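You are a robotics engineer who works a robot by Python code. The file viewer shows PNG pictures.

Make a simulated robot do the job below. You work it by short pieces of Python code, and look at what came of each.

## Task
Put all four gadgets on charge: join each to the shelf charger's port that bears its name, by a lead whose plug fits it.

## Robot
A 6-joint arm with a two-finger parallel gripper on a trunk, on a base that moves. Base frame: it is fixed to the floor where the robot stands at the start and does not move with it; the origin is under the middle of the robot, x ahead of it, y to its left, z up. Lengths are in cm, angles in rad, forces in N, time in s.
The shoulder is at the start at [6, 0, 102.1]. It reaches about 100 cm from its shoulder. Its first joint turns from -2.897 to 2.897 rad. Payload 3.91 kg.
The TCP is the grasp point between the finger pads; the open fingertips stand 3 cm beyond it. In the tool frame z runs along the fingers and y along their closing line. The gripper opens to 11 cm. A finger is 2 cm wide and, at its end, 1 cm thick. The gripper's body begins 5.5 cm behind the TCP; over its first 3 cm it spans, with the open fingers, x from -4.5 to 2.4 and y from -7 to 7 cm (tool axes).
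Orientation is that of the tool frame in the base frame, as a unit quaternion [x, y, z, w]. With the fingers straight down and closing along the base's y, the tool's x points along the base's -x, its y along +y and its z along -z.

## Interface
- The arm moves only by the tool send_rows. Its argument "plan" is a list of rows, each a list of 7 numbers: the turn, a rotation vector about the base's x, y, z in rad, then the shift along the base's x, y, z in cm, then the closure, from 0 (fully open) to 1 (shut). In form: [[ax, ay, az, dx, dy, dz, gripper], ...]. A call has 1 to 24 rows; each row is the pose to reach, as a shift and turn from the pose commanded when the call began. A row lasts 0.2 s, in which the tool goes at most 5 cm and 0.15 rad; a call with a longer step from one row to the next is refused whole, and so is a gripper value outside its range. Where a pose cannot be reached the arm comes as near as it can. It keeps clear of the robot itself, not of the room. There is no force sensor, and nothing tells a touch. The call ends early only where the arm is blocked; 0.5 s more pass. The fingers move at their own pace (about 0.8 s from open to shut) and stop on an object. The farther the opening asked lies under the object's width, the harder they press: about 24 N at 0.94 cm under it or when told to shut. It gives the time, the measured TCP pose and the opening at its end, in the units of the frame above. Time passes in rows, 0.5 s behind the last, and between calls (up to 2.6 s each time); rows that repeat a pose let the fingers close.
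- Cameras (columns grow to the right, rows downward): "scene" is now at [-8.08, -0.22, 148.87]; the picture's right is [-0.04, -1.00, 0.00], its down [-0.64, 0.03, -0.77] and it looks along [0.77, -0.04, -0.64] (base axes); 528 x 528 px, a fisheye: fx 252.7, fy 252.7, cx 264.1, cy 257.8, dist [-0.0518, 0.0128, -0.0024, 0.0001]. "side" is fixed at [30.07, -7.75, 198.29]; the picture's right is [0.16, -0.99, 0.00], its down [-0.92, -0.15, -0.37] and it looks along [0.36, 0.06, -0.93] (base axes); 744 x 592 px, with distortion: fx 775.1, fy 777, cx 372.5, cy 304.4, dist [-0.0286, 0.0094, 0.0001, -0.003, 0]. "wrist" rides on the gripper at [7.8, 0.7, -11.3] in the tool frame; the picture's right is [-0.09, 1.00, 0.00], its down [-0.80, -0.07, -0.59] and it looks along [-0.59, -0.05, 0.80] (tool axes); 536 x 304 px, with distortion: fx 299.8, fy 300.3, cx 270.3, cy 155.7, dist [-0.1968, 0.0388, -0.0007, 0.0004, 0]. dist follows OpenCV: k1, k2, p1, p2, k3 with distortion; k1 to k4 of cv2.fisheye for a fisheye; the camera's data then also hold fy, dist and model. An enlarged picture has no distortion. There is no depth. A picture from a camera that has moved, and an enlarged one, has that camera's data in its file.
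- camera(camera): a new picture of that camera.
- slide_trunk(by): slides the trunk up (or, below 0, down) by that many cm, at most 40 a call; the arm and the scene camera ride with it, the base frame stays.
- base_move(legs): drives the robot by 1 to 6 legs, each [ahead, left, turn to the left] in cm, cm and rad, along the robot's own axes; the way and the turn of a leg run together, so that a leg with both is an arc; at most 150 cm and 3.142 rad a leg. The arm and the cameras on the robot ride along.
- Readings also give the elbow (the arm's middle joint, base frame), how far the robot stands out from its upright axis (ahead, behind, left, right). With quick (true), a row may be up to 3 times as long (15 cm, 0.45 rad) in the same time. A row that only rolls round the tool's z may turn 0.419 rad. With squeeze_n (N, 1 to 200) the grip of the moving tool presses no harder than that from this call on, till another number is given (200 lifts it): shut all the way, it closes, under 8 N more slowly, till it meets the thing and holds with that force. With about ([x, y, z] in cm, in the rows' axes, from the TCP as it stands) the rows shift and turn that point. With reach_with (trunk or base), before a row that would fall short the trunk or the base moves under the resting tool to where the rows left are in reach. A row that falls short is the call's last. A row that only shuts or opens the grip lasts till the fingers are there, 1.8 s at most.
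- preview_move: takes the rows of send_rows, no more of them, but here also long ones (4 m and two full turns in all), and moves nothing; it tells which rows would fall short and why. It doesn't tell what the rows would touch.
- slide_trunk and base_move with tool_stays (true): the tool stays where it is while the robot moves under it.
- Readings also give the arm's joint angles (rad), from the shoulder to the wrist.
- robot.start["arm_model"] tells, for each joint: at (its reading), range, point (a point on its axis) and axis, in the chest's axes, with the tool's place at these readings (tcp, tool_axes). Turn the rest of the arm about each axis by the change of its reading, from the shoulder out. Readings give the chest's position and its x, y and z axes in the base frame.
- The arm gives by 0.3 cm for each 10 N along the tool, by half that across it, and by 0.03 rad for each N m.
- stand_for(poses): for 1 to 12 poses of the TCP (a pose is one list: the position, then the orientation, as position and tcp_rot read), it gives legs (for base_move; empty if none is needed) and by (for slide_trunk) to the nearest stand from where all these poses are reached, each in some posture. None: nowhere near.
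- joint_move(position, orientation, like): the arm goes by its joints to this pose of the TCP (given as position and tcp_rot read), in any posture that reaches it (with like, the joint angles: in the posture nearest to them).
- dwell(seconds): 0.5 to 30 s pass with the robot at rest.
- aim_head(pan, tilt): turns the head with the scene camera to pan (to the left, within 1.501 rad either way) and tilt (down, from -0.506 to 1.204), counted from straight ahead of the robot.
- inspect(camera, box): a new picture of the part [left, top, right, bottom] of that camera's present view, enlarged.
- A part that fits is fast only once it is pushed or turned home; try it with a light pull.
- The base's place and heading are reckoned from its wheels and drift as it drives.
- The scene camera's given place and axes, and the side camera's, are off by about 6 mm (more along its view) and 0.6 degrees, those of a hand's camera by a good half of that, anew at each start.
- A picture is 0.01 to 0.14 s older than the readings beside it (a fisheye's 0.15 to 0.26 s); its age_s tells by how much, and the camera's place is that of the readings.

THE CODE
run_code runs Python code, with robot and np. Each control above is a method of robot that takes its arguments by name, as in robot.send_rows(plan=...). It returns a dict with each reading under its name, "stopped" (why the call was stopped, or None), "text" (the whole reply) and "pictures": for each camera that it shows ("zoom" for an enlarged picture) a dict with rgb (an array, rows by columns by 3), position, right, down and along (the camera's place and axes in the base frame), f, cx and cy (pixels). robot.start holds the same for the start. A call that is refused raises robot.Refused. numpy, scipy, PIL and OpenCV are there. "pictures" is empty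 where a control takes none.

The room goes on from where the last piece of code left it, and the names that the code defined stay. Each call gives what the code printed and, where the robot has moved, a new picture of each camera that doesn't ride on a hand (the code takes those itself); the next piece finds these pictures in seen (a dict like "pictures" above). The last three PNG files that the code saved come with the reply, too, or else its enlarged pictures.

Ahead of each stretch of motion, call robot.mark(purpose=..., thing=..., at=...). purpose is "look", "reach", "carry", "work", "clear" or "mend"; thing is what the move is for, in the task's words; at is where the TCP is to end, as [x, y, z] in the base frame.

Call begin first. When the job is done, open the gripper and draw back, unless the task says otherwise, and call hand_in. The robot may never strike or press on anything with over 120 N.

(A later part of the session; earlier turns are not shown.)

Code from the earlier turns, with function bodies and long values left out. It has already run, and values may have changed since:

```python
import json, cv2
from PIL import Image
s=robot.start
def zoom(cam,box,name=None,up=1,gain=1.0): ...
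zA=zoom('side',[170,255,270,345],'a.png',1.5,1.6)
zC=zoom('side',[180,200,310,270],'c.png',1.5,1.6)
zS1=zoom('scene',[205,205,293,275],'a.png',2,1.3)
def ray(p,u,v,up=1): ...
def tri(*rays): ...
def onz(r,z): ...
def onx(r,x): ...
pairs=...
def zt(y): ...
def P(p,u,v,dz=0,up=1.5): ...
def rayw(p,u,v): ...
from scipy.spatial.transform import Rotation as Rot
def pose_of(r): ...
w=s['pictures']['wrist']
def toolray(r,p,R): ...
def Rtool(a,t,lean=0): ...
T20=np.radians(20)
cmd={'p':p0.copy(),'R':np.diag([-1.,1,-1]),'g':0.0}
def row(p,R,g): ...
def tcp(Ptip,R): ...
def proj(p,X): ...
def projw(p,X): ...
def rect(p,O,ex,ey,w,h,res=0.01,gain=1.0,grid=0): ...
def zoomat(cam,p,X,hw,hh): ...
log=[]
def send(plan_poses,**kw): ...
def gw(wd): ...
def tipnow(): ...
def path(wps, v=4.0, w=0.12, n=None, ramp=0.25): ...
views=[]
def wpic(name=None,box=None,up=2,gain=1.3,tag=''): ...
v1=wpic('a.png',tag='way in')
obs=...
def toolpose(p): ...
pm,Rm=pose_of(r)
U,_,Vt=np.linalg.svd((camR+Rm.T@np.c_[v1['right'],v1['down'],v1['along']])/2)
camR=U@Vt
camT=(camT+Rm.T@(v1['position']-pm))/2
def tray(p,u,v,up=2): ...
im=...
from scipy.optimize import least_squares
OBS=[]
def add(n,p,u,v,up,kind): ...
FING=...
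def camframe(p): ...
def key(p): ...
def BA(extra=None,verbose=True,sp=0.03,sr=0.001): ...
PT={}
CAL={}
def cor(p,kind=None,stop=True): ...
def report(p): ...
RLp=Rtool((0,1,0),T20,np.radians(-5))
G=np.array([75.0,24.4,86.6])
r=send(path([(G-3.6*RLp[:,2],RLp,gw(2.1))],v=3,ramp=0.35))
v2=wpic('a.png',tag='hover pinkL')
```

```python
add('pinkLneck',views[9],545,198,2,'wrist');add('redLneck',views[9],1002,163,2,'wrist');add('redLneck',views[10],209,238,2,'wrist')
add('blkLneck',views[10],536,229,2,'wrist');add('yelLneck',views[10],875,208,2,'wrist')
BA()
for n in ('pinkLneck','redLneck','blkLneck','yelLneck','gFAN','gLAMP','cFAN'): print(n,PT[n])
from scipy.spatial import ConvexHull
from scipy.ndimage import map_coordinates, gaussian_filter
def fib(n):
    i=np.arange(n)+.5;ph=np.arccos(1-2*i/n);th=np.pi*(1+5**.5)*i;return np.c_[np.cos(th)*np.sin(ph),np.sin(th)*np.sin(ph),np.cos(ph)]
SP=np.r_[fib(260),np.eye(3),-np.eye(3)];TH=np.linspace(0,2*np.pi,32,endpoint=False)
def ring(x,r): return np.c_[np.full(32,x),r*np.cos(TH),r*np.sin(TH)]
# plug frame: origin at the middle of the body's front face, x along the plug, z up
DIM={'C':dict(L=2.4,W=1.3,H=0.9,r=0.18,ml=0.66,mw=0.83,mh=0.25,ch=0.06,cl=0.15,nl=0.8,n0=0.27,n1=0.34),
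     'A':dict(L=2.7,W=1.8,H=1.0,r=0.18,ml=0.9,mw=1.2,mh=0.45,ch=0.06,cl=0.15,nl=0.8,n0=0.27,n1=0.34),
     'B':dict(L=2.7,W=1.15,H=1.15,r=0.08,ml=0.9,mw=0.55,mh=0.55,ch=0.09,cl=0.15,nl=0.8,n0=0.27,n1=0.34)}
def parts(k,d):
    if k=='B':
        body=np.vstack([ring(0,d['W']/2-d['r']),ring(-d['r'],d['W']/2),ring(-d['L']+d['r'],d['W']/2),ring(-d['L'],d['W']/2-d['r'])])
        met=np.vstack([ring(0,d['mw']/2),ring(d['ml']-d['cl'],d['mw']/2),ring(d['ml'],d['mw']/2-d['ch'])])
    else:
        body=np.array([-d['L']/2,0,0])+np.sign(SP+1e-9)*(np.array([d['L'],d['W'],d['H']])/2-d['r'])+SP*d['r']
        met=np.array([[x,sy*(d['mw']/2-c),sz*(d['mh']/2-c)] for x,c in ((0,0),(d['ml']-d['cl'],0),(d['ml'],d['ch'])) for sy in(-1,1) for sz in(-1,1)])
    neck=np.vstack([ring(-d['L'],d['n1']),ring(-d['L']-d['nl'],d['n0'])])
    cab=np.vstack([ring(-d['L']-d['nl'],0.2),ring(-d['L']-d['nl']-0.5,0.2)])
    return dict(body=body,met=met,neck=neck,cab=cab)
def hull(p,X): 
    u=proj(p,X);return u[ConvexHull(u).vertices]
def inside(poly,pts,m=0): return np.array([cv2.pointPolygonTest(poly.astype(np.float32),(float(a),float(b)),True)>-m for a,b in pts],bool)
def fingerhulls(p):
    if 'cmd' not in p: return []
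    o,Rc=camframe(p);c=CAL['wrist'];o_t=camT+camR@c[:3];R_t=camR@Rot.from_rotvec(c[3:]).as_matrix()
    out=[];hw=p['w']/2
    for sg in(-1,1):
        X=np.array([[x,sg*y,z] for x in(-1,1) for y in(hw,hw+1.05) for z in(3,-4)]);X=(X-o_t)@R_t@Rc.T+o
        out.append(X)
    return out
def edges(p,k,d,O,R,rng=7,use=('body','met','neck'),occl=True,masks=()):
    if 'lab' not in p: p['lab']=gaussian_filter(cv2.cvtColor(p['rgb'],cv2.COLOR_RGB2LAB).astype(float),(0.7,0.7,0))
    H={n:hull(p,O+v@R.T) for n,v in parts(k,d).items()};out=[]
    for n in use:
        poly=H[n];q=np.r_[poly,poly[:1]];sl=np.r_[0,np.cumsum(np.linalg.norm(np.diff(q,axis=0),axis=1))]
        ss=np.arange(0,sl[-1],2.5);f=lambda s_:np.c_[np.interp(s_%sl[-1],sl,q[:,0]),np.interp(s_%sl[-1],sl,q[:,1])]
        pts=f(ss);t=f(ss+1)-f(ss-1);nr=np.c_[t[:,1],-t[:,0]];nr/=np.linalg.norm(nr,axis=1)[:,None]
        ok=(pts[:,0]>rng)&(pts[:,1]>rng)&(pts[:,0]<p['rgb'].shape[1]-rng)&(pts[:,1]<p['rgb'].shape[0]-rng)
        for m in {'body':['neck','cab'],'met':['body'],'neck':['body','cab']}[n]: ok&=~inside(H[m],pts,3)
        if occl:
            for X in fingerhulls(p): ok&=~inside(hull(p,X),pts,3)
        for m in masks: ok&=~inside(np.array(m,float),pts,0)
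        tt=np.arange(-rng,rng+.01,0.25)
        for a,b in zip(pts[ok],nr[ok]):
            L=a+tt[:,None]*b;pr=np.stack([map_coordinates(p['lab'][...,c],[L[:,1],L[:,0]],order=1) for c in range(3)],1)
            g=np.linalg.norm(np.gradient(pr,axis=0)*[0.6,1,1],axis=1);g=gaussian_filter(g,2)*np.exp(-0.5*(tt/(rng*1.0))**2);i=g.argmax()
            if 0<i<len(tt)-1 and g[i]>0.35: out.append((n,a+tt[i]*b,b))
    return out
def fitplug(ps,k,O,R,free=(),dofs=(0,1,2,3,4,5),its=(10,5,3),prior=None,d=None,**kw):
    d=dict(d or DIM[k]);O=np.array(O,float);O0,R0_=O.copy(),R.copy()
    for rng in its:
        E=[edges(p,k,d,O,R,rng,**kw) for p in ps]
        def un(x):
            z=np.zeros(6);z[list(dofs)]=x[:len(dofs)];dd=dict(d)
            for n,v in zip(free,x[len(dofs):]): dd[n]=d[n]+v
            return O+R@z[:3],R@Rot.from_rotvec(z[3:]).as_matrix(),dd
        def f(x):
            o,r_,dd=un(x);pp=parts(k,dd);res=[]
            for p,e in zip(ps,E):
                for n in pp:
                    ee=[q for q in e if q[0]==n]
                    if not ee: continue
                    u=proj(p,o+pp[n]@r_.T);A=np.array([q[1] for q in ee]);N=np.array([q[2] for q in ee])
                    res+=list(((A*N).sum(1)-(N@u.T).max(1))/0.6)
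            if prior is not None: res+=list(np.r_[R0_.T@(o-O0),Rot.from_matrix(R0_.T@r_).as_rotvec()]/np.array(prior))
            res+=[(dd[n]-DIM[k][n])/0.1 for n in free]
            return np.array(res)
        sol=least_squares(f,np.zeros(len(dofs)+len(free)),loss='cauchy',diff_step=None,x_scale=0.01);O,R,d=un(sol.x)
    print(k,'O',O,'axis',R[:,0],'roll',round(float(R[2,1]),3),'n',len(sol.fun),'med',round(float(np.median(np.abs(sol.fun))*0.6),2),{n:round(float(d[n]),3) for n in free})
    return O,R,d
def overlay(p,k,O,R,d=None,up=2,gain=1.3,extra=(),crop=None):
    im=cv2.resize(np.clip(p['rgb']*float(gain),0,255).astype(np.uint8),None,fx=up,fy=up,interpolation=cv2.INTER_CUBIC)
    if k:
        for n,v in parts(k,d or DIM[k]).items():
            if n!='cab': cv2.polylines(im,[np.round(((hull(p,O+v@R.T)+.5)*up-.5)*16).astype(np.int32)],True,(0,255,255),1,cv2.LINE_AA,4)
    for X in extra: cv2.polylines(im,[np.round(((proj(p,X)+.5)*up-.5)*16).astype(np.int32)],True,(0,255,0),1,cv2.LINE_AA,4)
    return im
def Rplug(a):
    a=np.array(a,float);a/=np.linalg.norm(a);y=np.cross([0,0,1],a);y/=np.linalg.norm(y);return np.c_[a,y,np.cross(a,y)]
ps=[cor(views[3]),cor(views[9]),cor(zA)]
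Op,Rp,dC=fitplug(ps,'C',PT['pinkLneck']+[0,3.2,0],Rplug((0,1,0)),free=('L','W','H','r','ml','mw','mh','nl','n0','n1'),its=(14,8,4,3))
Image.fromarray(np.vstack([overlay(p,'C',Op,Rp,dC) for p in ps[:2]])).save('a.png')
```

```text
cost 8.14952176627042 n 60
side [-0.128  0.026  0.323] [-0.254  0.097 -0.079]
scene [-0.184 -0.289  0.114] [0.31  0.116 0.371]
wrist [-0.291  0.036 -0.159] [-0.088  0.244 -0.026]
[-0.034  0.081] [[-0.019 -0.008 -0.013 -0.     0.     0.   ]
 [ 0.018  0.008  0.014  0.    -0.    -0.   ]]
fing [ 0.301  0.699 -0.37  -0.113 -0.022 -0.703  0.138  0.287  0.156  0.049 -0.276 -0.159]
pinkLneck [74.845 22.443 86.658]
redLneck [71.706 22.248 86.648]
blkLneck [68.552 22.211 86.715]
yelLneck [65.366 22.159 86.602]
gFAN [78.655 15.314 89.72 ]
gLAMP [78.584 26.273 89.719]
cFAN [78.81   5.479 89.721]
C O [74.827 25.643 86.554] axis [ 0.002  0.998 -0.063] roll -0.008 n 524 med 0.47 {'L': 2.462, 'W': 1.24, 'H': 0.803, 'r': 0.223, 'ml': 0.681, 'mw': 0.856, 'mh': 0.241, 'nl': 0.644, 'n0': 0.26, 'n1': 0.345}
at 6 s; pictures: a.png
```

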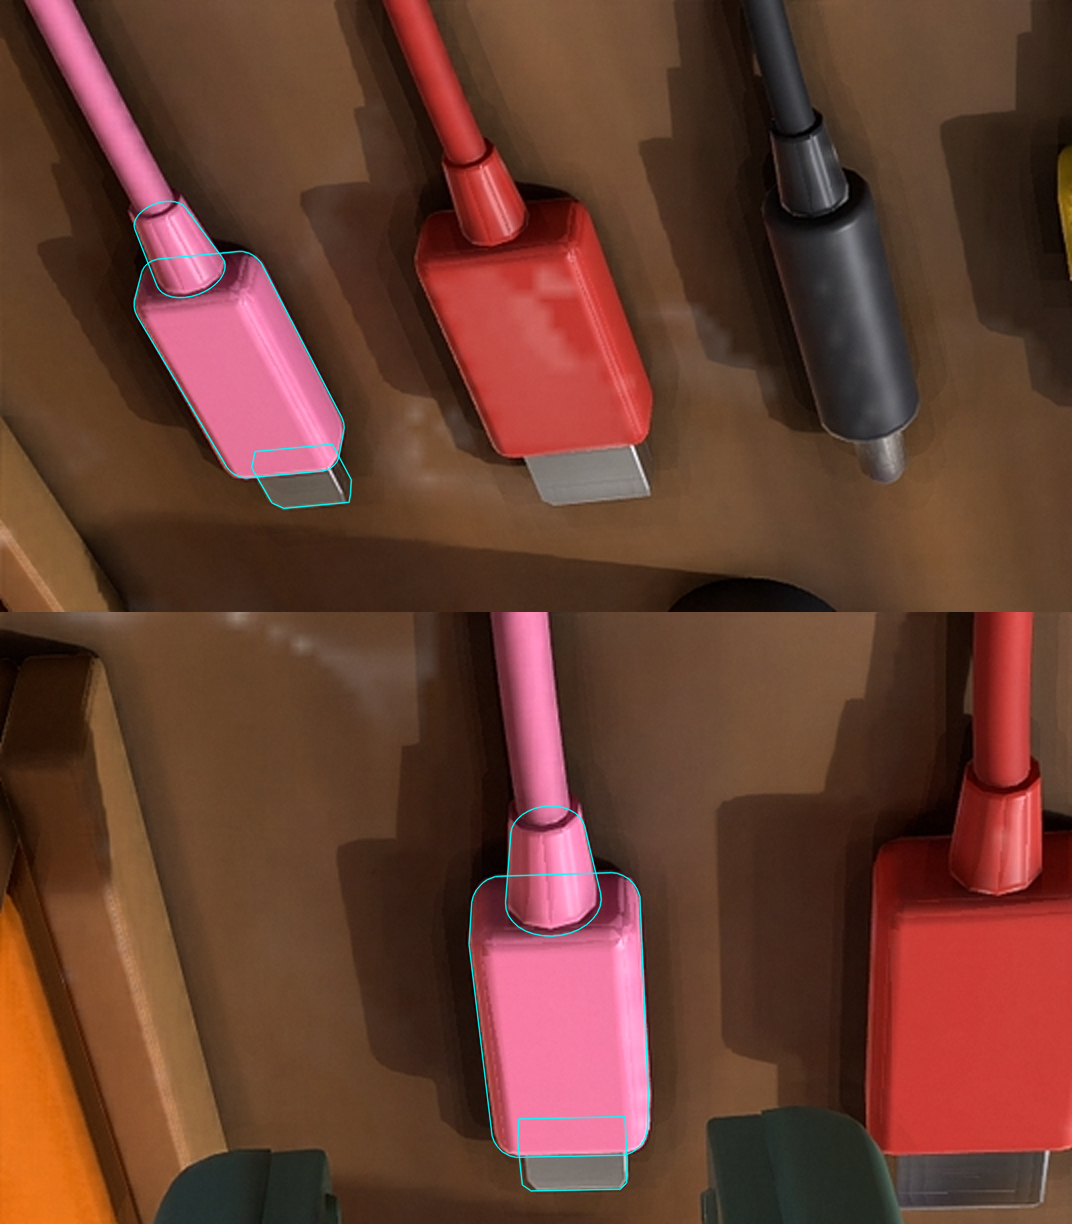

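```python
for k in DIM: DIM[k].update(n0=0.26,n1=0.32,nl=0.78)
DIM['C'].update(L=2.45,W=1.24,H=0.8)
FR=('L','W','H','r','ml','mw','mh')
res={}
for n,k,ps,L in [('pink','C',[views[3],views[9],zA],3.2),('red','A',[views[3],views[10],zA],3.5),('yel','A',[views[4],views[10],zA],3.5),('blk','B',[views[3],views[4],views[10],zA],3.5)]:
    ps=[cor(p) for p in ps]
    res[n]=fitplug(ps,k,PT[n+'Lneck']+[0,L,0],Rplug((0,1,0)),free=FR if k!='B' else ('L','W','ml','mw'),dofs=(0,1,2,5),its=(12,7,4,2.5),use=('body','met'))+(ps,k)
    print('   bottom',res[n][0][2]-res[n][2]['H' if k!='B' else 'W']/2)
ims=[]
for i in (0,1):
    im=None
    ims.append(np.hstack([overlay(res[n][3][i],res[n][4],*res[n][:3])[:, a:a+300] for n,a in ([('pink',90),('red',390),('yel',420),('blk',90)] if i==0 else [('pink',400),('red',60),('yel',660),('blk',350)])]) if i==1 else np.hstack([overlay(res[n][3][j],res[n][4],*res[n][:3])[:, a:a+300] for n,a,j in [('pink',90,0),('red',390,0),('yel',420,0),('blk',90,1)]]))
Image.fromarray(np.vstack(ims)).save('a.png')
```

```text
C O [74.804 25.569 86.66 ] axis [-0.011  1.     0.   ] roll 0.0 n 467 med 0.35 {'L': 2.353, 'W': 1.227, 'H': 0.785, 'r': 0.187, 'ml': 0.679, 'mw': 0.811, 'mh': 0.12}
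   bottom 86.26722749706343
A O [71.693 25.664 86.714] axis [-0.002  1.     0.   ] roll 0.0 n 399 med 0.4 {'L': 2.592, 'W': 1.641, 'H': 1.161, 'r': 0.153, 'ml': 0.954, 'mw': 1.136, 'mh': 0.183}
   bottom 86.13330183448872
A O [65.319 25.688 86.561] axis [-0.017  1.     0.   ] roll 0.0 n 431 med 0.24 {'L': 2.723, 'W': 1.679, 'H': 0.855, 'r': 0.198, 'ml': 0.832, 'mw': 1.176, 'mh': 0.45}
   bottom 86.13336607869972
B O [68.552 25.711 86.715] axis [0. 1. 0.] roll 0.0 n 414 med 1.0 {'L': 2.7, 'W': 1.15, 'ml': 0.9, 'mw': 0.55}
   bottom 86.14014015021746
at 6 s; pictures: a.png
```

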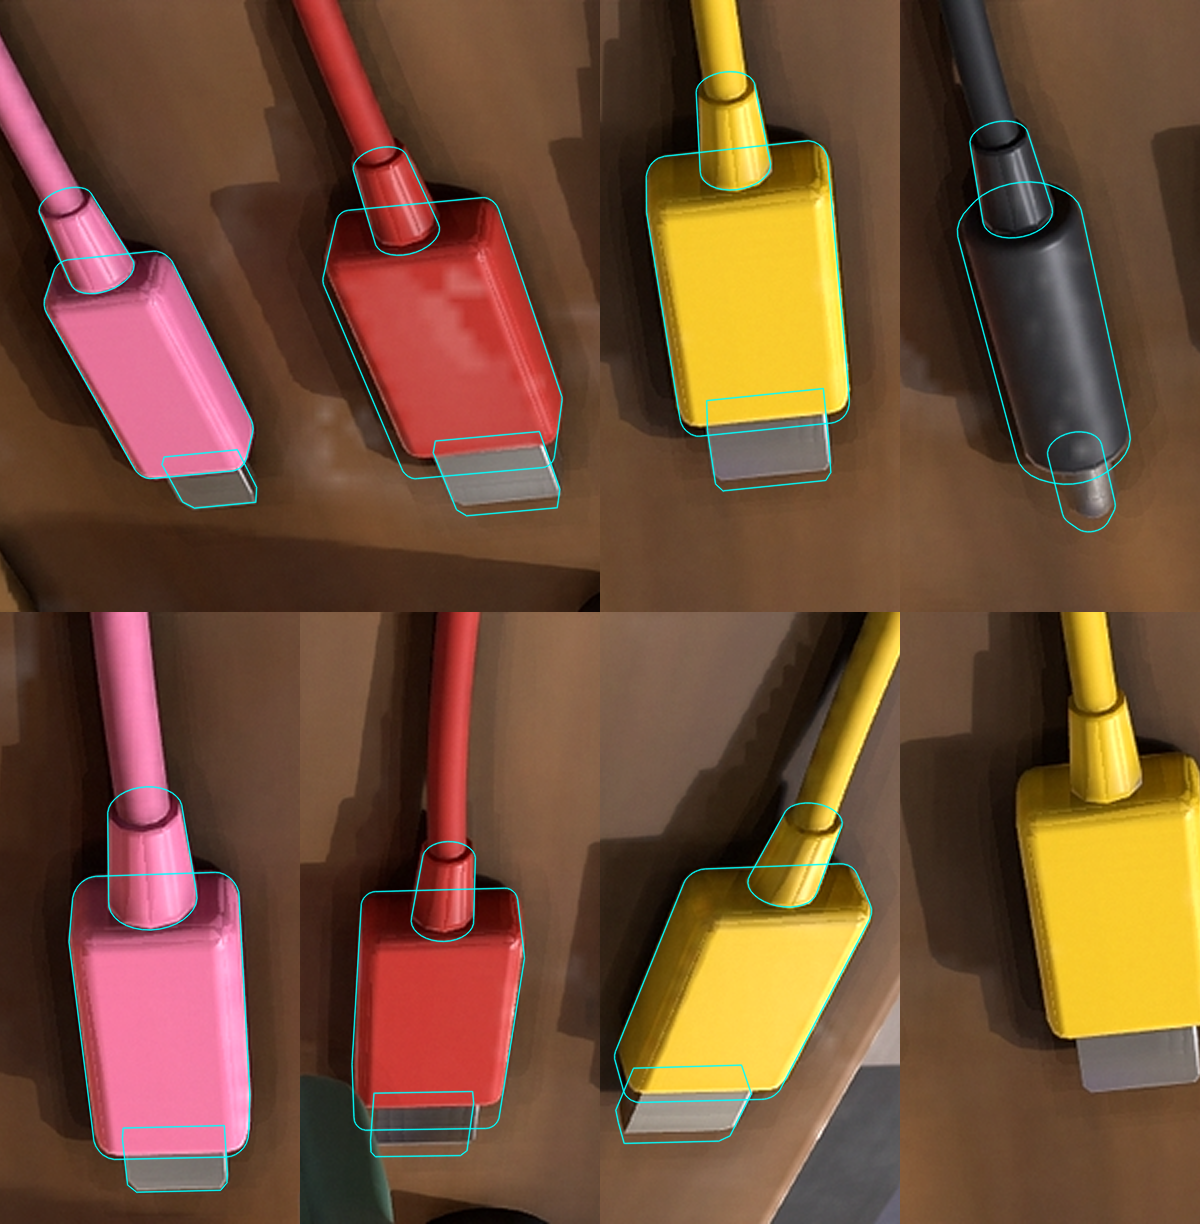

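```python
def gn(f,x,its=8,c=2.0,nrob=None,h=2e-3):
    for _ in range(its):
        r_=f(x);J=np.stack([(f(x+h*e)-f(x-h*e))/(2*h) for e in np.eye(len(x))],1)
        w=1/(1+(r_/c)**2)
        if nrob is not None: w[nrob:]=1
        A=J.T@(J*w[:,None]);dx=-np.linalg.solve(A+1e-6*np.eye(len(x)),J.T@(w*r_));x=x+dx
        if np.abs(dx).max()<2e-4: break
    return x,f(x),np.linalg.inv(A+1e-6*np.eye(len(x)))
def fitplug(ps,k,O,R,free=(),dofs=(0,1,2,3,4,5),its=(10,7,5,3,3),prior=None,d=None,quiet=False,**kw):
    d=dict(d or DIM[k]);O=np.array(O,float);O0,R0_=O.copy(),R.copy()
    for rng in its:
        E=[edges(p,k,d,O,R,rng,**kw) for p in ps]
        EE=[{n:(np.array([q[1] for q in e if q[0]==n]),np.array([q[2] for q in e if q[0]==n])) for n in {q[0] for q in e}} for e in E]
        def un(x):
            z=np.zeros(6);z[list(dofs)]=x[:len(dofs)];dd=dict(d)
            for n,v in zip(free,x[len(dofs):]): dd[n]=d[n]+v
            return O+R@z[:3],R@Rot.from_rotvec(z[3:]).as_matrix(),dd
        def f(x):
            o,r_,dd=un(x);pp=parts(k,dd);res=[]
            for p,e in zip(ps,EE):
                for n,(A,N) in e.items():
                    u=proj(p,o+pp[n]@r_.T);res+=list(((A*N).sum(1)-(N@u.T).max(1))/0.6)
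            if prior is not None: res+=list(np.r_[R0_.T@(o-O0),Rot.from_matrix(R0_.T@r_).as_rotvec()]/np.array(prior))
            res+=[(dd[n]-DIM[k][n])/0.02 for n in free]
            return np.array(res)
        x,rr,cov=gn(f,np.zeros(len(dofs)+len(free)),c=max(1.2,rng/1.5) if rng>3 else 1.2,nrob=sum(len(e) for e in E));O,R,d=un(x)
    if not quiet: print(k,'O',O,'axis',R[:,0],'roll',round(float(R[2,1]),3),'n',len(rr),'med',round(float(np.median(np.abs(rr))*0.6),2),{n:round(float(d[n]),3) for n in free})
    return O,R,d
DIM['C'].update(L=2.35,W=1.23,H=0.8,nl=0.75);DIM['A'].update(L=2.55,W=1.66,H=0.9,nl=0.75,ml=0.88,mw=1.18);DIM['B'].update(L=2.55,W=1.05,H=1.05,nl=0.75,ml=0.85)
for n,k,ps,L in [('pink','C',[views[3],views[9],zA],3.1),('red','A',[views[3],views[10],zA],3.3),('yel','A',[views[4],views[10],zA],3.3),('blk','B',[views[3],views[4],views[10],zA],3.3)]:
    ps=[cor(p) for p in ps]
    res[n]=fitplug(ps,k,PT[n+'Lneck']+[0,L,0],Rplug((0,1,0)),free=FR if k!='B' else ('L','W','ml','mw'),dofs=(0,1,2,5),its=(7,5,4,3,2.5),use=('body','met'))+(ps,k)
    print('   bottom',res[n][0][2]-res[n][2]['H' if k!='B' else 'W']/2)
ims=[np.hstack([overlay(res[n][3][j],res[n][4],*res[n][:3])[:, a:a+300] for n,a,j in q]) for q in ([('pink',90,0),('red',390,0),('yel',420,0),('blk',90,1)],[('pink',400,1),('red',60,1),('yel',660,1),('blk',350,2)])]
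Image.fromarray(np.vstack(ims)).save('a.png')
```

```text
C O [74.804 25.573 86.653] axis [-0.012  1.     0.   ] roll 0.0 n 470 med 0.37 {'L': 2.355, 'W': 1.226, 'H': 0.784, 'r': 0.191, 'ml': 0.641, 'mw': 0.813, 'mh': 0.207}
   bottom 86.26171043747551
A O [71.678 25.605 86.602] axis [-0.009  1.     0.   ] roll 0.0 n 500 med 0.3 {'L': 2.56, 'W': 1.677, 'H': 0.862, 'r': 0.176, 'ml': 0.875, 'mw': 1.184, 'mh': 0.39}
   bottom 86.17146074520309
A O [65.322 25.548 86.558] axis [-0.016  1.     0.   ] roll 0.0 n 561 med 0.19 {'L': 2.579, 'W': 1.696, 'H': 0.895, 'r': 0.212, 'ml': 0.865, 'mw': 1.199, 'mh': 0.397}
   bottom 86.11042248150446
B O [68.505 25.613 86.686] axis [-0.016  1.     0.   ] roll 0.0 n 558 med 0.23 {'L': 2.604, 'W': 1.085, 'ml': 0.856, 'mw': 0.52}
   bottom 86.14315808880819
at 6 s; pictures: a.png
```

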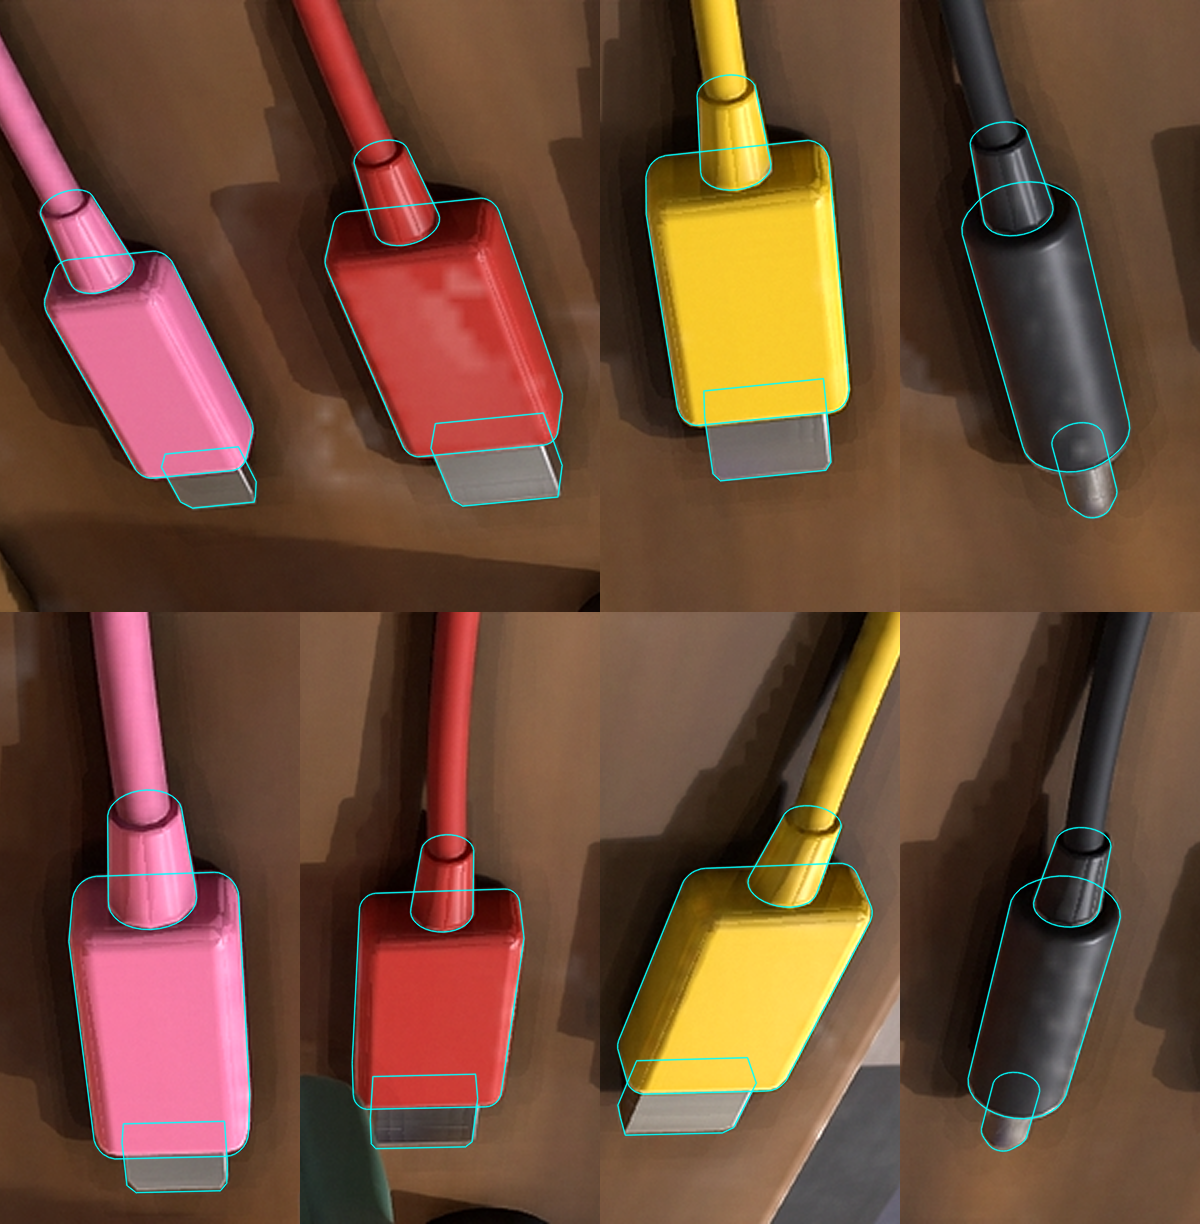

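```python
DIM['C'].update(L=2.38,W=1.24,H=0.79,r=0.19,ml=0.65,mw=0.82,mh=0.24);DIM['A'].update(L=2.58,W=1.69,H=0.89,r=0.195,ml=0.875,mw=1.195,mh=0.42);DIM['B'].update(L=2.6,W=1.09,H=1.09,ml=0.87,mw=0.535)
RLp=Rtool((-0.012,1,0),T20,np.radians(-5))
G=np.array([74.82,24.32,86.69])-[0.08,0.0,0.14]
robot.mark(purpose='reach',thing='small plug of the pink lead',at=list(tcp(G,RLp)))
pl=path([(G,RLp,gw(1.8))],n=6,ramp=0.35);pl=[(a,b,gw(1.8)) for a,b,c in pl]
r=send(pl)
v3=wpic('a.png',tag='down pinkL');report(v3)
z3=wpic('b.png',[218,72,328,134],tag='v3 pink',gain=1.6)
def intool(p,O,R):
    o,Rc=camframe(p);c=CAL['wrist'];o_t=camT+camR@c[:3];R_t=camR@Rot.from_rotvec(c[3:]).as_matrix()
    M=R_t@Rc.T;return M@(O-o)+o_t,M@R
def truetool(p):
    o,Rc=camframe(p);c=CAL['wrist'];o_t=camT+camR@c[:3];R_t=camR@Rot.from_rotvec(c[3:]).as_matrix()
    R=Rc@R_t.T;return o-R@o_t,R
q=cor(z3);O3,R3,_=fitplug([q],'C',res['pink'][0],res['pink'][1],dofs=(0,1,2,5),its=(14,8,5,3,3))
Image.fromarray(overlay(q,'C',O3,R3)).save('c.png')
```

```text
t 7.8 stopped None tip [74.703 24.458 86.704] err [-0.027  0.129  0.152] rot [ 0.003  0.006 -0.005] w 1.85
view 12 down pinkL
cam-derived tip [74.913 24.356 86.6  ] err [0.173 0.036 0.05 ] rot [ 0.001  0.004 -0.005]
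view 13 v3 pink
C O [74.919 25.845 86.322] axis [-0.013  1.     0.   ] roll 0.0 n 229 med 0.19 {}
at 8 s; pictures: scene, side, a.png, b.png, c.png
```

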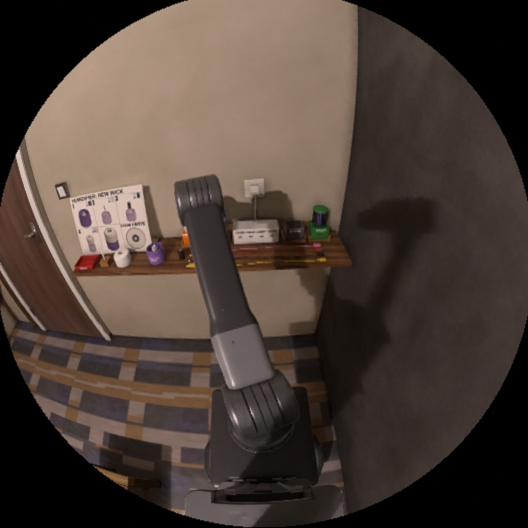

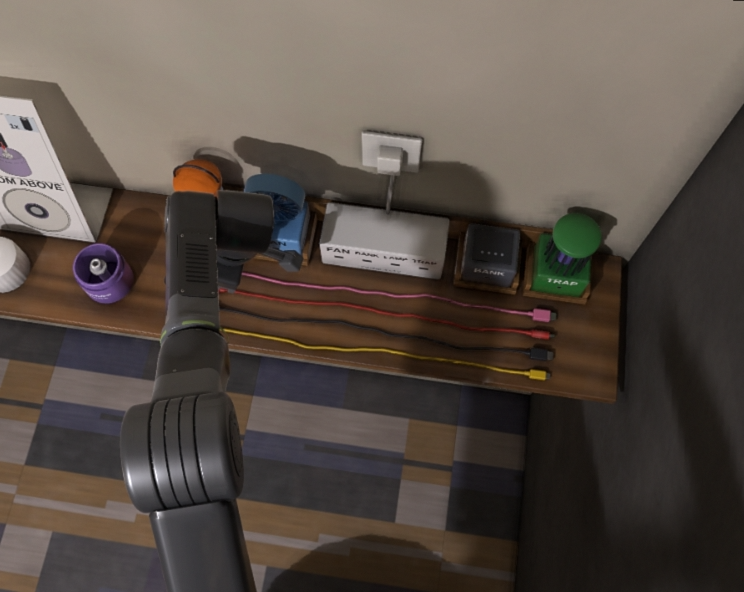

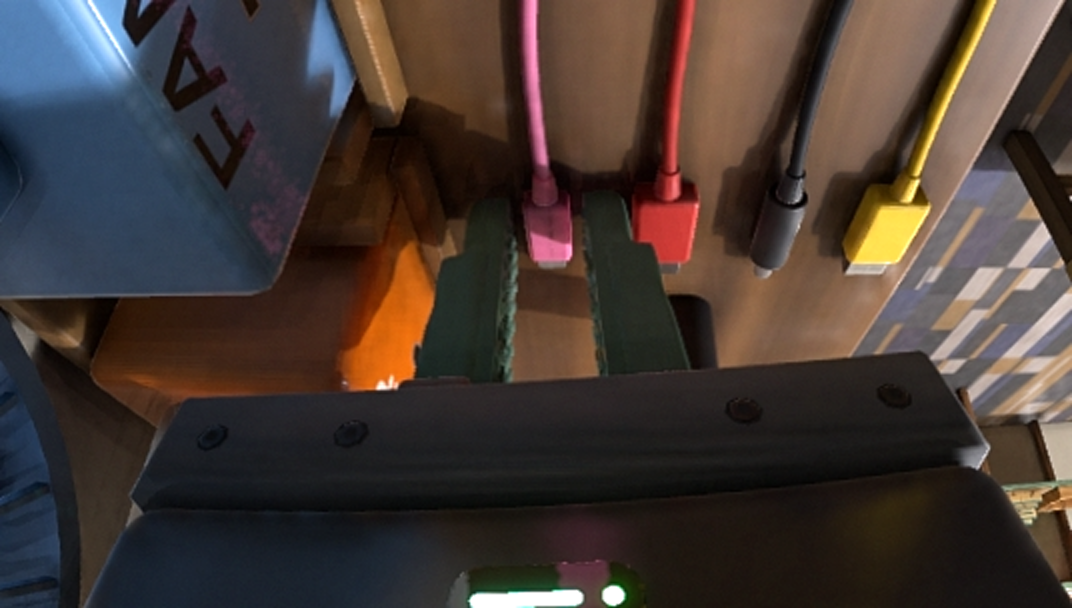

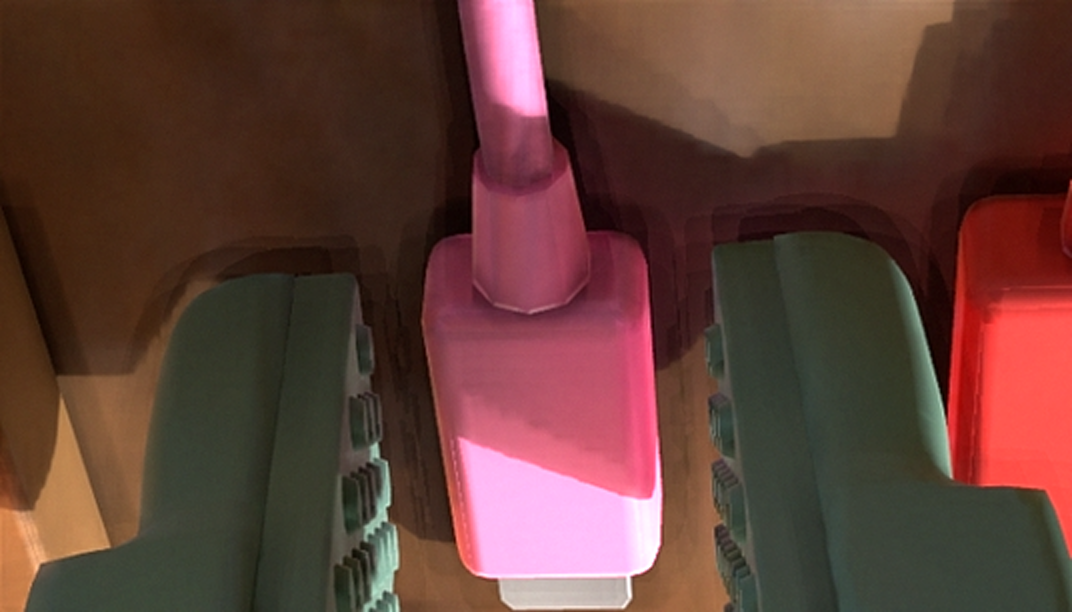

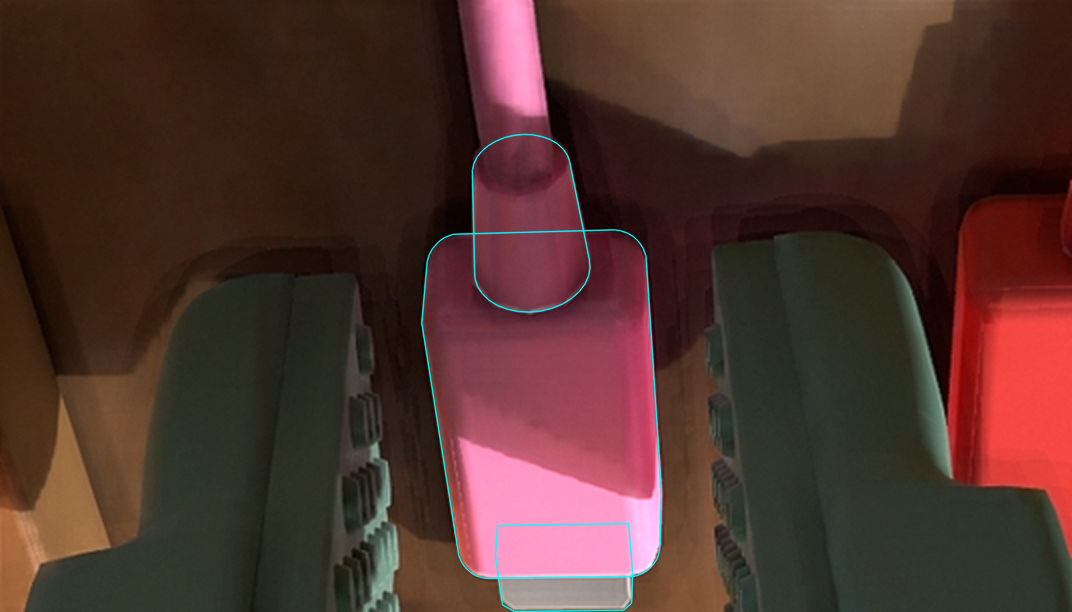

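```python
wpic('a.png',[315,60,475,150],tag='v3 others',gain=1.3)
wpic('b.png',[60,0,230,97],tag='v3 fan',gain=1.8)
wpic('c.png',[218,90,328,152],tag='v3 pink2',gain=1.6)
```

```text
view 14 v3 others
view 15 v3 fan
view 16 v3 pink2
at 8 s; pictures: a.png, b.png, c.png
```

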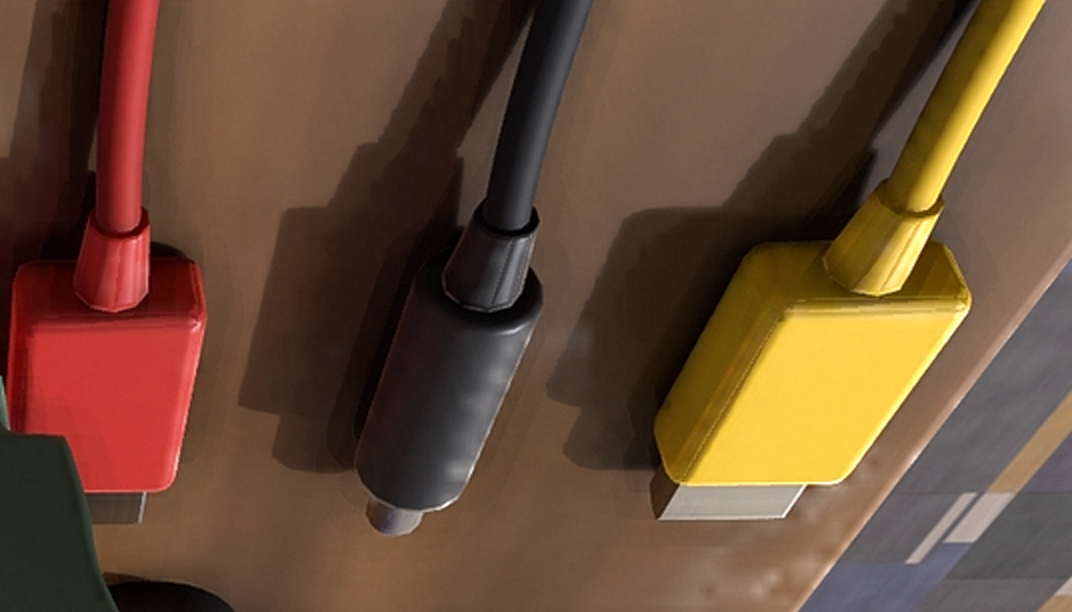

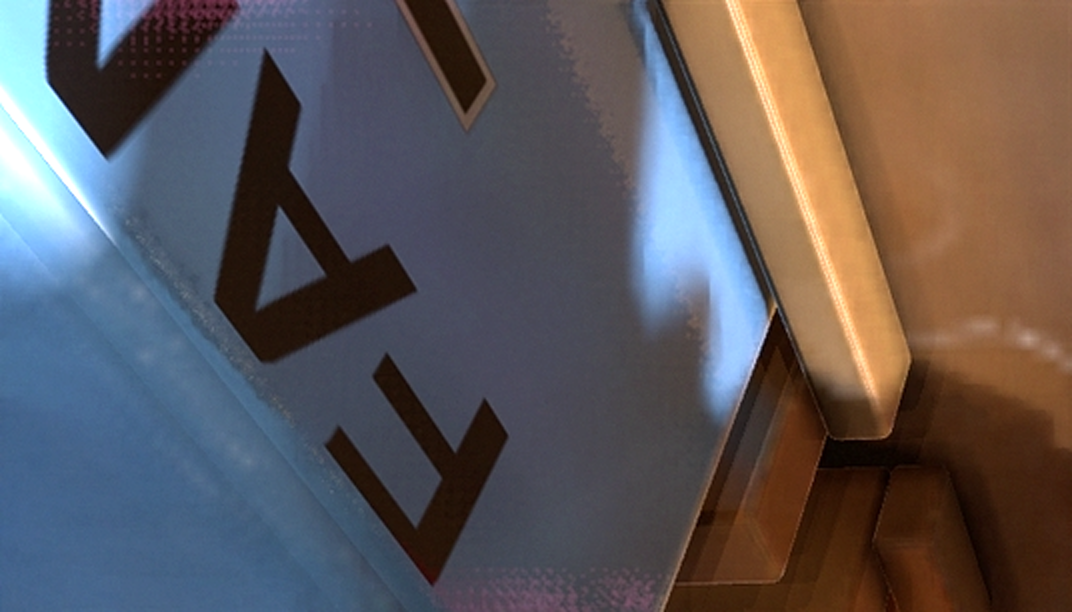

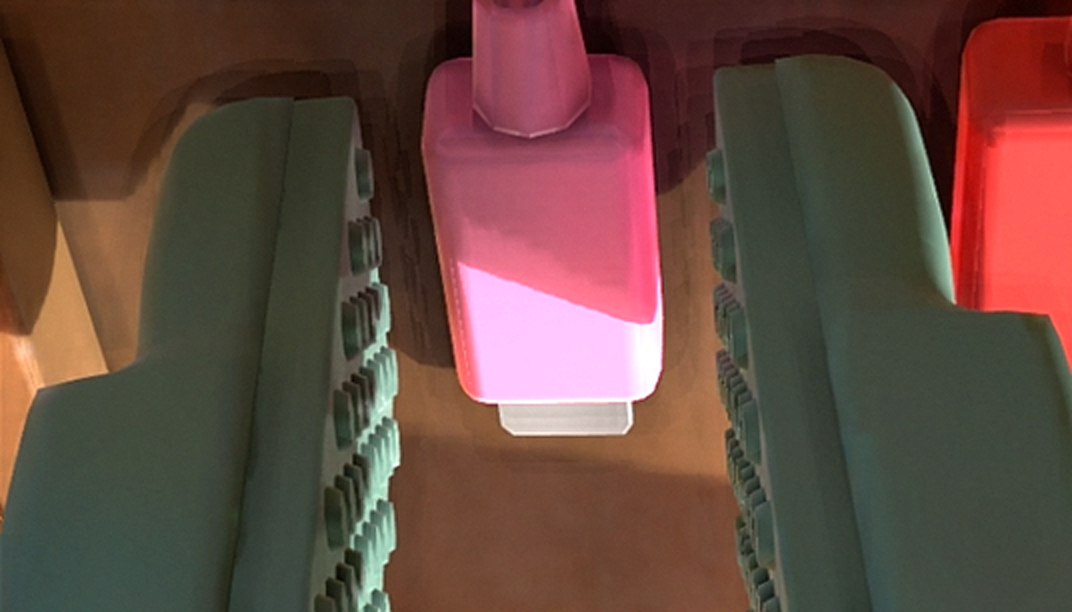

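```python
add('pinkLneck',views[13],521,163,2,'wrist');add('redLneck',views[14],120,217,2,'wrist');add('blkLneck',views[14],507,215,2,'wrist');add('yelLneck',views[14],911,195,2,'wrist')
add('F_top',views[15],433,586,2,'wrist');add('F_bot',views[15],508,435,2,'wrist');add('gFAN_l',views[15],483,108,2,'wrist')
for n,a,b in [('A_lbot',(394,821-612),(417,290)),('N_top',(155,722-612),(107,159)),('F_tr',(324,902-612),(325,444)),('A_rbot',(264,668-612),(267,47)),('cr_bot',(925,935-612),(912,358)),('cr_top',(851,992-612),(829,438))]:
    add(n,views[7],*a,2,'wrist');add(n,views[15],*b,2,'wrist')
FING+=[(13,355,273,1,-1,1.83),(13,712,243,1,1,1.83)]
def remount():
    global camT,camR
    Ts=[];Rs=[];seenk=set()
    for p,rr in [(w,s)]+[(p,p['r']) for p in views if 'r' in p]:
        if key(p) in seenk: continue
        seenk.add(key(p));pm,Rm=pose_of(rr);o,Rc=camframe(p);Ts.append(Rm.T@(o-pm));Rs.append(Rm.T@Rc)
    print('mount',np.mean(Ts,0),np.std(Ts,0));return np.array(Ts),Rot.from_matrix(Rs)
for i,j in ((2,0),(8,1),(12,2)): views[i]['r']=log[j][4]
Ts,Rs=remount();print(Ts,(Rs*Rs.mean().inv()).as_rotvec())
camT=np.clip(Ts.mean(0),[7.75,0.65,-11.35],[7.85,0.75,-11.25]);camR=Rs.mean().as_matrix()
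BA(sp=0.07,sr=0.002)
for n in ('pinkLneck','redLneck','blkLneck','yelLneck','gFAN','gLAMP','cFAN','cTRAP','cr_bot'): print(n,PT[n])
a,Rt=truetool(cor(z3));print('tip',a+3*Rt[:,2],'low corners',a+Rt@[0.97,0.62,3],a+Rt@[0.97,-0.62,3],a+Rt@[0.97,1.4,3])
O3,R3,d3=fitplug([cor(views[i]) for i in (3,9,16)],'C',res['pink'][0],res['pink'][1],dofs=(0,1,2,5),free=FR,its=(10,8,5,3,3))
for k,idx,n in (('A',(4,10,14),'yel'),('A',(3,10,14),'red'),('B',(4,10,14),'blk')):
    o=fitplug([cor(views[i]) for i in idx],k,res[n][0],res[n][1],dofs=(0,1,2,5),free=FR if k=='A' else ('L','W','ml','mw'),its=(7,5,3,3));print('  bottom',o[0][2]-o[2]['H' if k=='A' else 'W']/2)
```

```text
mount [  7.823   0.652 -11.35 ] [0.057 0.103 0.037]
[[  7.8     0.767 -11.332]
 [  7.817   0.601 -11.406]
 [  7.76    0.729 -11.358]
 [  7.915   0.508 -11.306]] [[-0.003 -0.001  0.   ]
 [ 0.001 -0.    -0.   ]
 [ 0.    -0.001  0.001]
 [ 0.001  0.002 -0.001]]
cost 10.217207129858885 n 79
side [ 0.145  0.196 -0.102] [-0.2   -0.058 -0.109]
scene [-0.151 -0.233 -0.257] [0.261 0.076 0.369]
wrist [-0.271  0.046 -0.154] [-0.142  0.328 -0.033]
[-0.033  0.077] [[-0.031  0.036 -0.081 -0.     0.001  0.001]
 [ 0.073  0.012 -0.003  0.    -0.    -0.001]
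 [-0.021 -0.056  0.079  0.     0.     0.001]]
fing [ 0.259  0.452 -0.421 -0.238  0.037 -0.65   0.1    0.413  0.347 -0.093 -0.336 -0.217 -0.151  0.044  0.093  0.341]
pinkLneck [74.884 22.664 86.403]
redLneck [71.698 22.442 86.423]
blkLneck [68.51  22.384 86.525]
yelLneck [65.3   22.317 86.436]
gFAN [78.672 15.453 89.563]
gLAMP [78.595 26.478 89.561]
cFAN [78.831  5.564 89.565]
cTRAP [79.053 -7.613 89.563]
cr_bot [77.919 20.247 86.063]
tip [74.837 24.318 86.707] low corners [74.254 23.403 86.324] [75.49  23.412 86.426] [73.477 23.397 86.259]
C O [74.842 25.855 86.388] axis [-0.015  1.     0.   ] roll 0.0 n 620 med 0.26 {'L': 2.391, 'W': 1.252, 'H': 0.812, 'r': 0.212, 'ml': 0.635, 'mw': 0.817, 'mh': 0.25}
A O [65.251 25.714 86.422] axis [-0.015  1.     0.   ] roll 0.0 n 645 med 0.44 {'L': 2.588, 'W': 1.709, 'H': 0.908, 'r': 0.213, 'ml': 0.841, 'mw': 1.209, 'mh': 0.435}
  bottom 85.96784193961977
A O [71.654 25.821 86.409] axis [-0.014  1.     0.   ] roll 0.0 n 502 med 0.16 {'L': 2.597, 'W': 1.704, 'H': 0.895, 'r': 0.208, 'ml': 0.855, 'mw': 1.178, 'mh': 0.398}
  bottom 85.96152768998182
B O [68.457 25.805 86.516] axis [-0.017  1.     0.   ] roll 0.0 n 463 med 0.29 {'L': 2.616, 'W': 1.096, 'ml': 0.855, 'mw': 0.535}
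  bottom 85.96807396726378
at 8 s; pictures: none, as the robot has not moved
```

```python
DIM['C'].update(L=2.4,W=1.25,H=0.8,r=0.205,ml=0.64,mw=0.82,mh=0.25);DIM['A'].update(L=2.6,W=1.7,H=0.9,r=0.205,ml=0.85,mw=1.2,mh=0.44);DIM['B'].update(L=2.6,W=1.1,H=1.1,ml=0.85,mw=0.54)
ZS=85.98
G=tipnow()+[0.0,0.25,-0.2]
robot.mark(purpose='reach',thing='small plug of the pink lead',at=list(tcp(G,RLp)))
pl=path([(G,RLp,cmd['g'])],n=2);pl+=[(pl[-1][0],RLp,1.0)]
r=send(pl)
z4=wpic('b.png',[218,78,328,140],tag='grip pinkL',gain=1.6);z4['r']=r;report(z4)
q=cor(z4);O4,R4,_=fitplug([q],'C',O3,R3,its=(14,8,5,3,3))
print(*intool(q,O4,R4))
Image.fromarray(overlay(q,'C',O4,R4)).save('c.png')
```

```text
t 8.9 stopped None tip [74.96  24.644 86.515] err [0.203 0.069 0.162] rot [ 0.002 -0.005 -0.004] w 1.16
view 17 grip pinkL
cam-derived tip [74.803 24.533 86.364] err [ 0.063 -0.037  0.014] rot [-0.    -0.004 -0.002]
C O [74.744 24.548 87.271] axis [ 0.032  0.984 -0.173] roll 0.277 n 82 med 0.66 {}
[-0.325 -0.023  2.151] [[-0.865 -0.208 -0.457]
 [-0.025  0.927 -0.373]
 [ 0.502 -0.311 -0.807]]
at 9 s; pictures: scene, side, b.png, c.png
```

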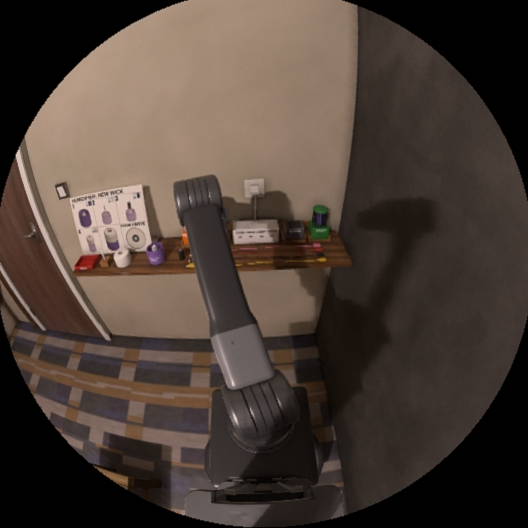

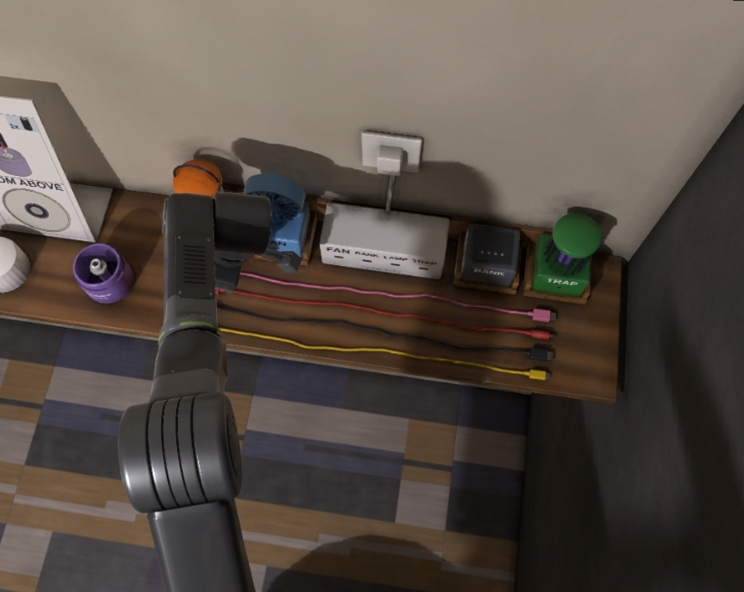

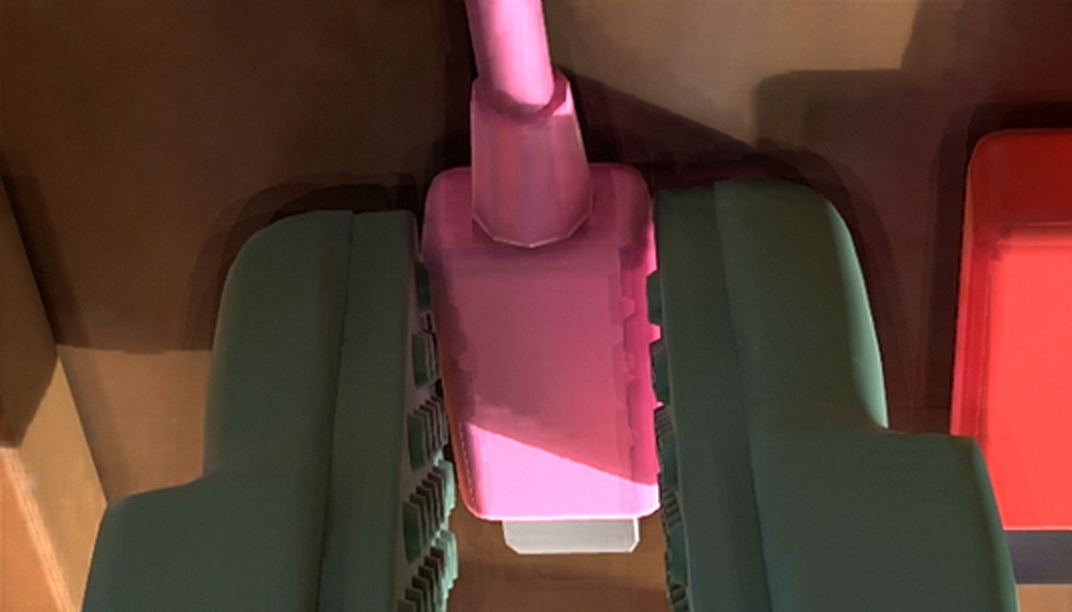

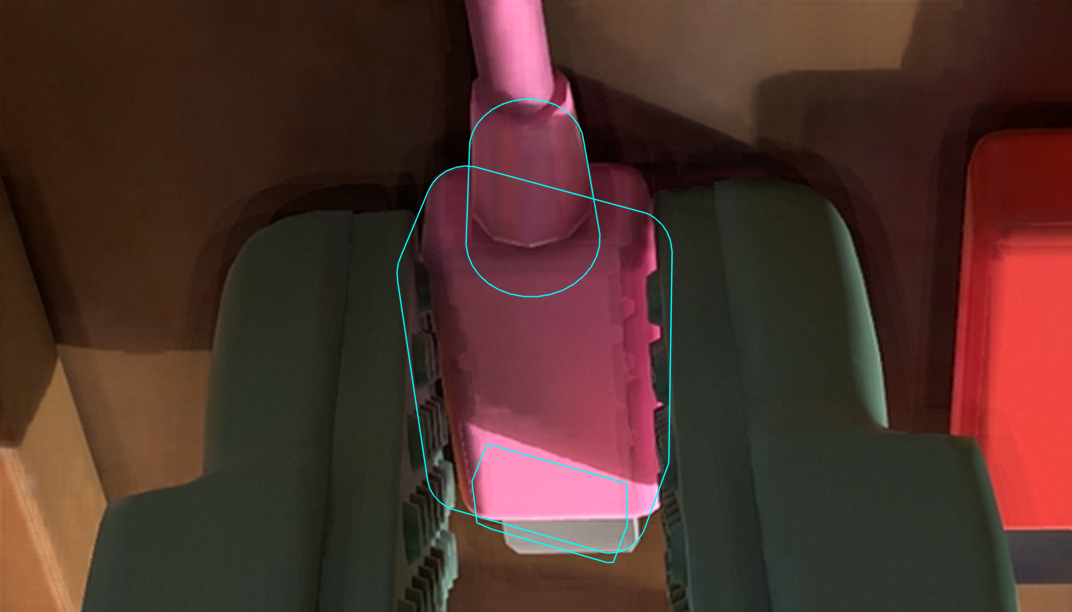

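```python
def fingerhulls(p):
    if 'cmd' not in p: return []
    a,Rt=truetool(p);hw=p['w']/2
    return [a+np.array([[x,sg*y,z] for x in(-1,1) for y in(hw+0.1,hw+1.05) for z in(3,-4)])@Rt.T for sg in(-1,1)]
def coarse(p,k,O,R,rad=30):
    lab=gaussian_filter(cv2.cvtColor(p['rgb'],cv2.COLOR_RGB2LAB).astype(float),(1.5,1.5,0))*[0.5,1,1]
    gy,gx=np.gradient(lab,axis=(0,1));H={n:hull(p,O+v@R.T) for n,v in parts(k,DIM[k]).items()};Pp=[];Nn=[]
    for n in('body','met','neck'):
        q=np.r_[H[n],H[n][:1]];sl=np.r_[0,np.cumsum(np.linalg.norm(np.diff(q,axis=0),axis=1))];ss=np.arange(0,sl[-1],3)
        f=lambda s_:np.c_[np.interp(s_%sl[-1],sl,q[:,0]),np.interp(s_%sl[-1],sl,q[:,1])]
        pts=f(ss);t=f(ss+1)-f(ss-1);nr=np.c_[t[:,1],-t[:,0]];nr/=np.linalg.norm(nr,axis=1)[:,None];ok=np.ones(len(pts),bool)
        for m in {'body':['neck','cab'],'met':['body'],'neck':['body','cab']}[n]: ok&=~inside(H[m],pts,2)
        Pp.append(pts[ok]);Nn.append(nr[ok])
    Pp=np.round(np.vstack(Pp)).astype(int);Nn=np.vstack(Nn);best=(-1,0,0);h,w_=lab.shape[:2]
    for du in range(-rad,rad+1):
        for dv in range(-rad,rad+1):
            u=np.clip(Pp[:,0]+du,0,w_-1);v=np.clip(Pp[:,1]+dv,0,h-1)
            sc=np.sqrt(np.linalg.norm(gx[v,u]*Nn[:,:1]+gy[v,u]*Nn[:,1:],axis=1)).sum()
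            if sc>best[0]: best=(sc,du,dv)
    z=(O-p['position'])@p['along'];return O+(p['right']*best[1]+p['down']*best[2])*z/p['f']
q=cor(z4);O4=coarse(q,'C',O3,R3);O4,R4,_=fitplug([q],'C',O4,R3,its=(5,4,3,3,2.5),prior=[.1,.1,.1,.05,.03,.03])
Oh,Rh=intool(q,O4,R4);print(Oh,Rh)
print('before closing',*intool(cor(z3),O3,R3))
Image.fromarray(overlay(q,'C',O4,R4)).save('c.png')
```

```text
C O [74.755 25.791 86.264] axis [-0.025  1.    -0.003] roll 0.001 n 197 med 0.21 {}
[-1.15   0.045  3.521] [[-0.939 -0.017 -0.344]
 [ 0.015  0.996 -0.092]
 [ 0.344 -0.092 -0.935]]
before closing [-1.333  0.01   3.829] [[-0.939 -0.022 -0.343]
 [ 0.007  0.997 -0.083]
 [ 0.343 -0.08  -0.936]]
at 9 s; pictures: c.png
```

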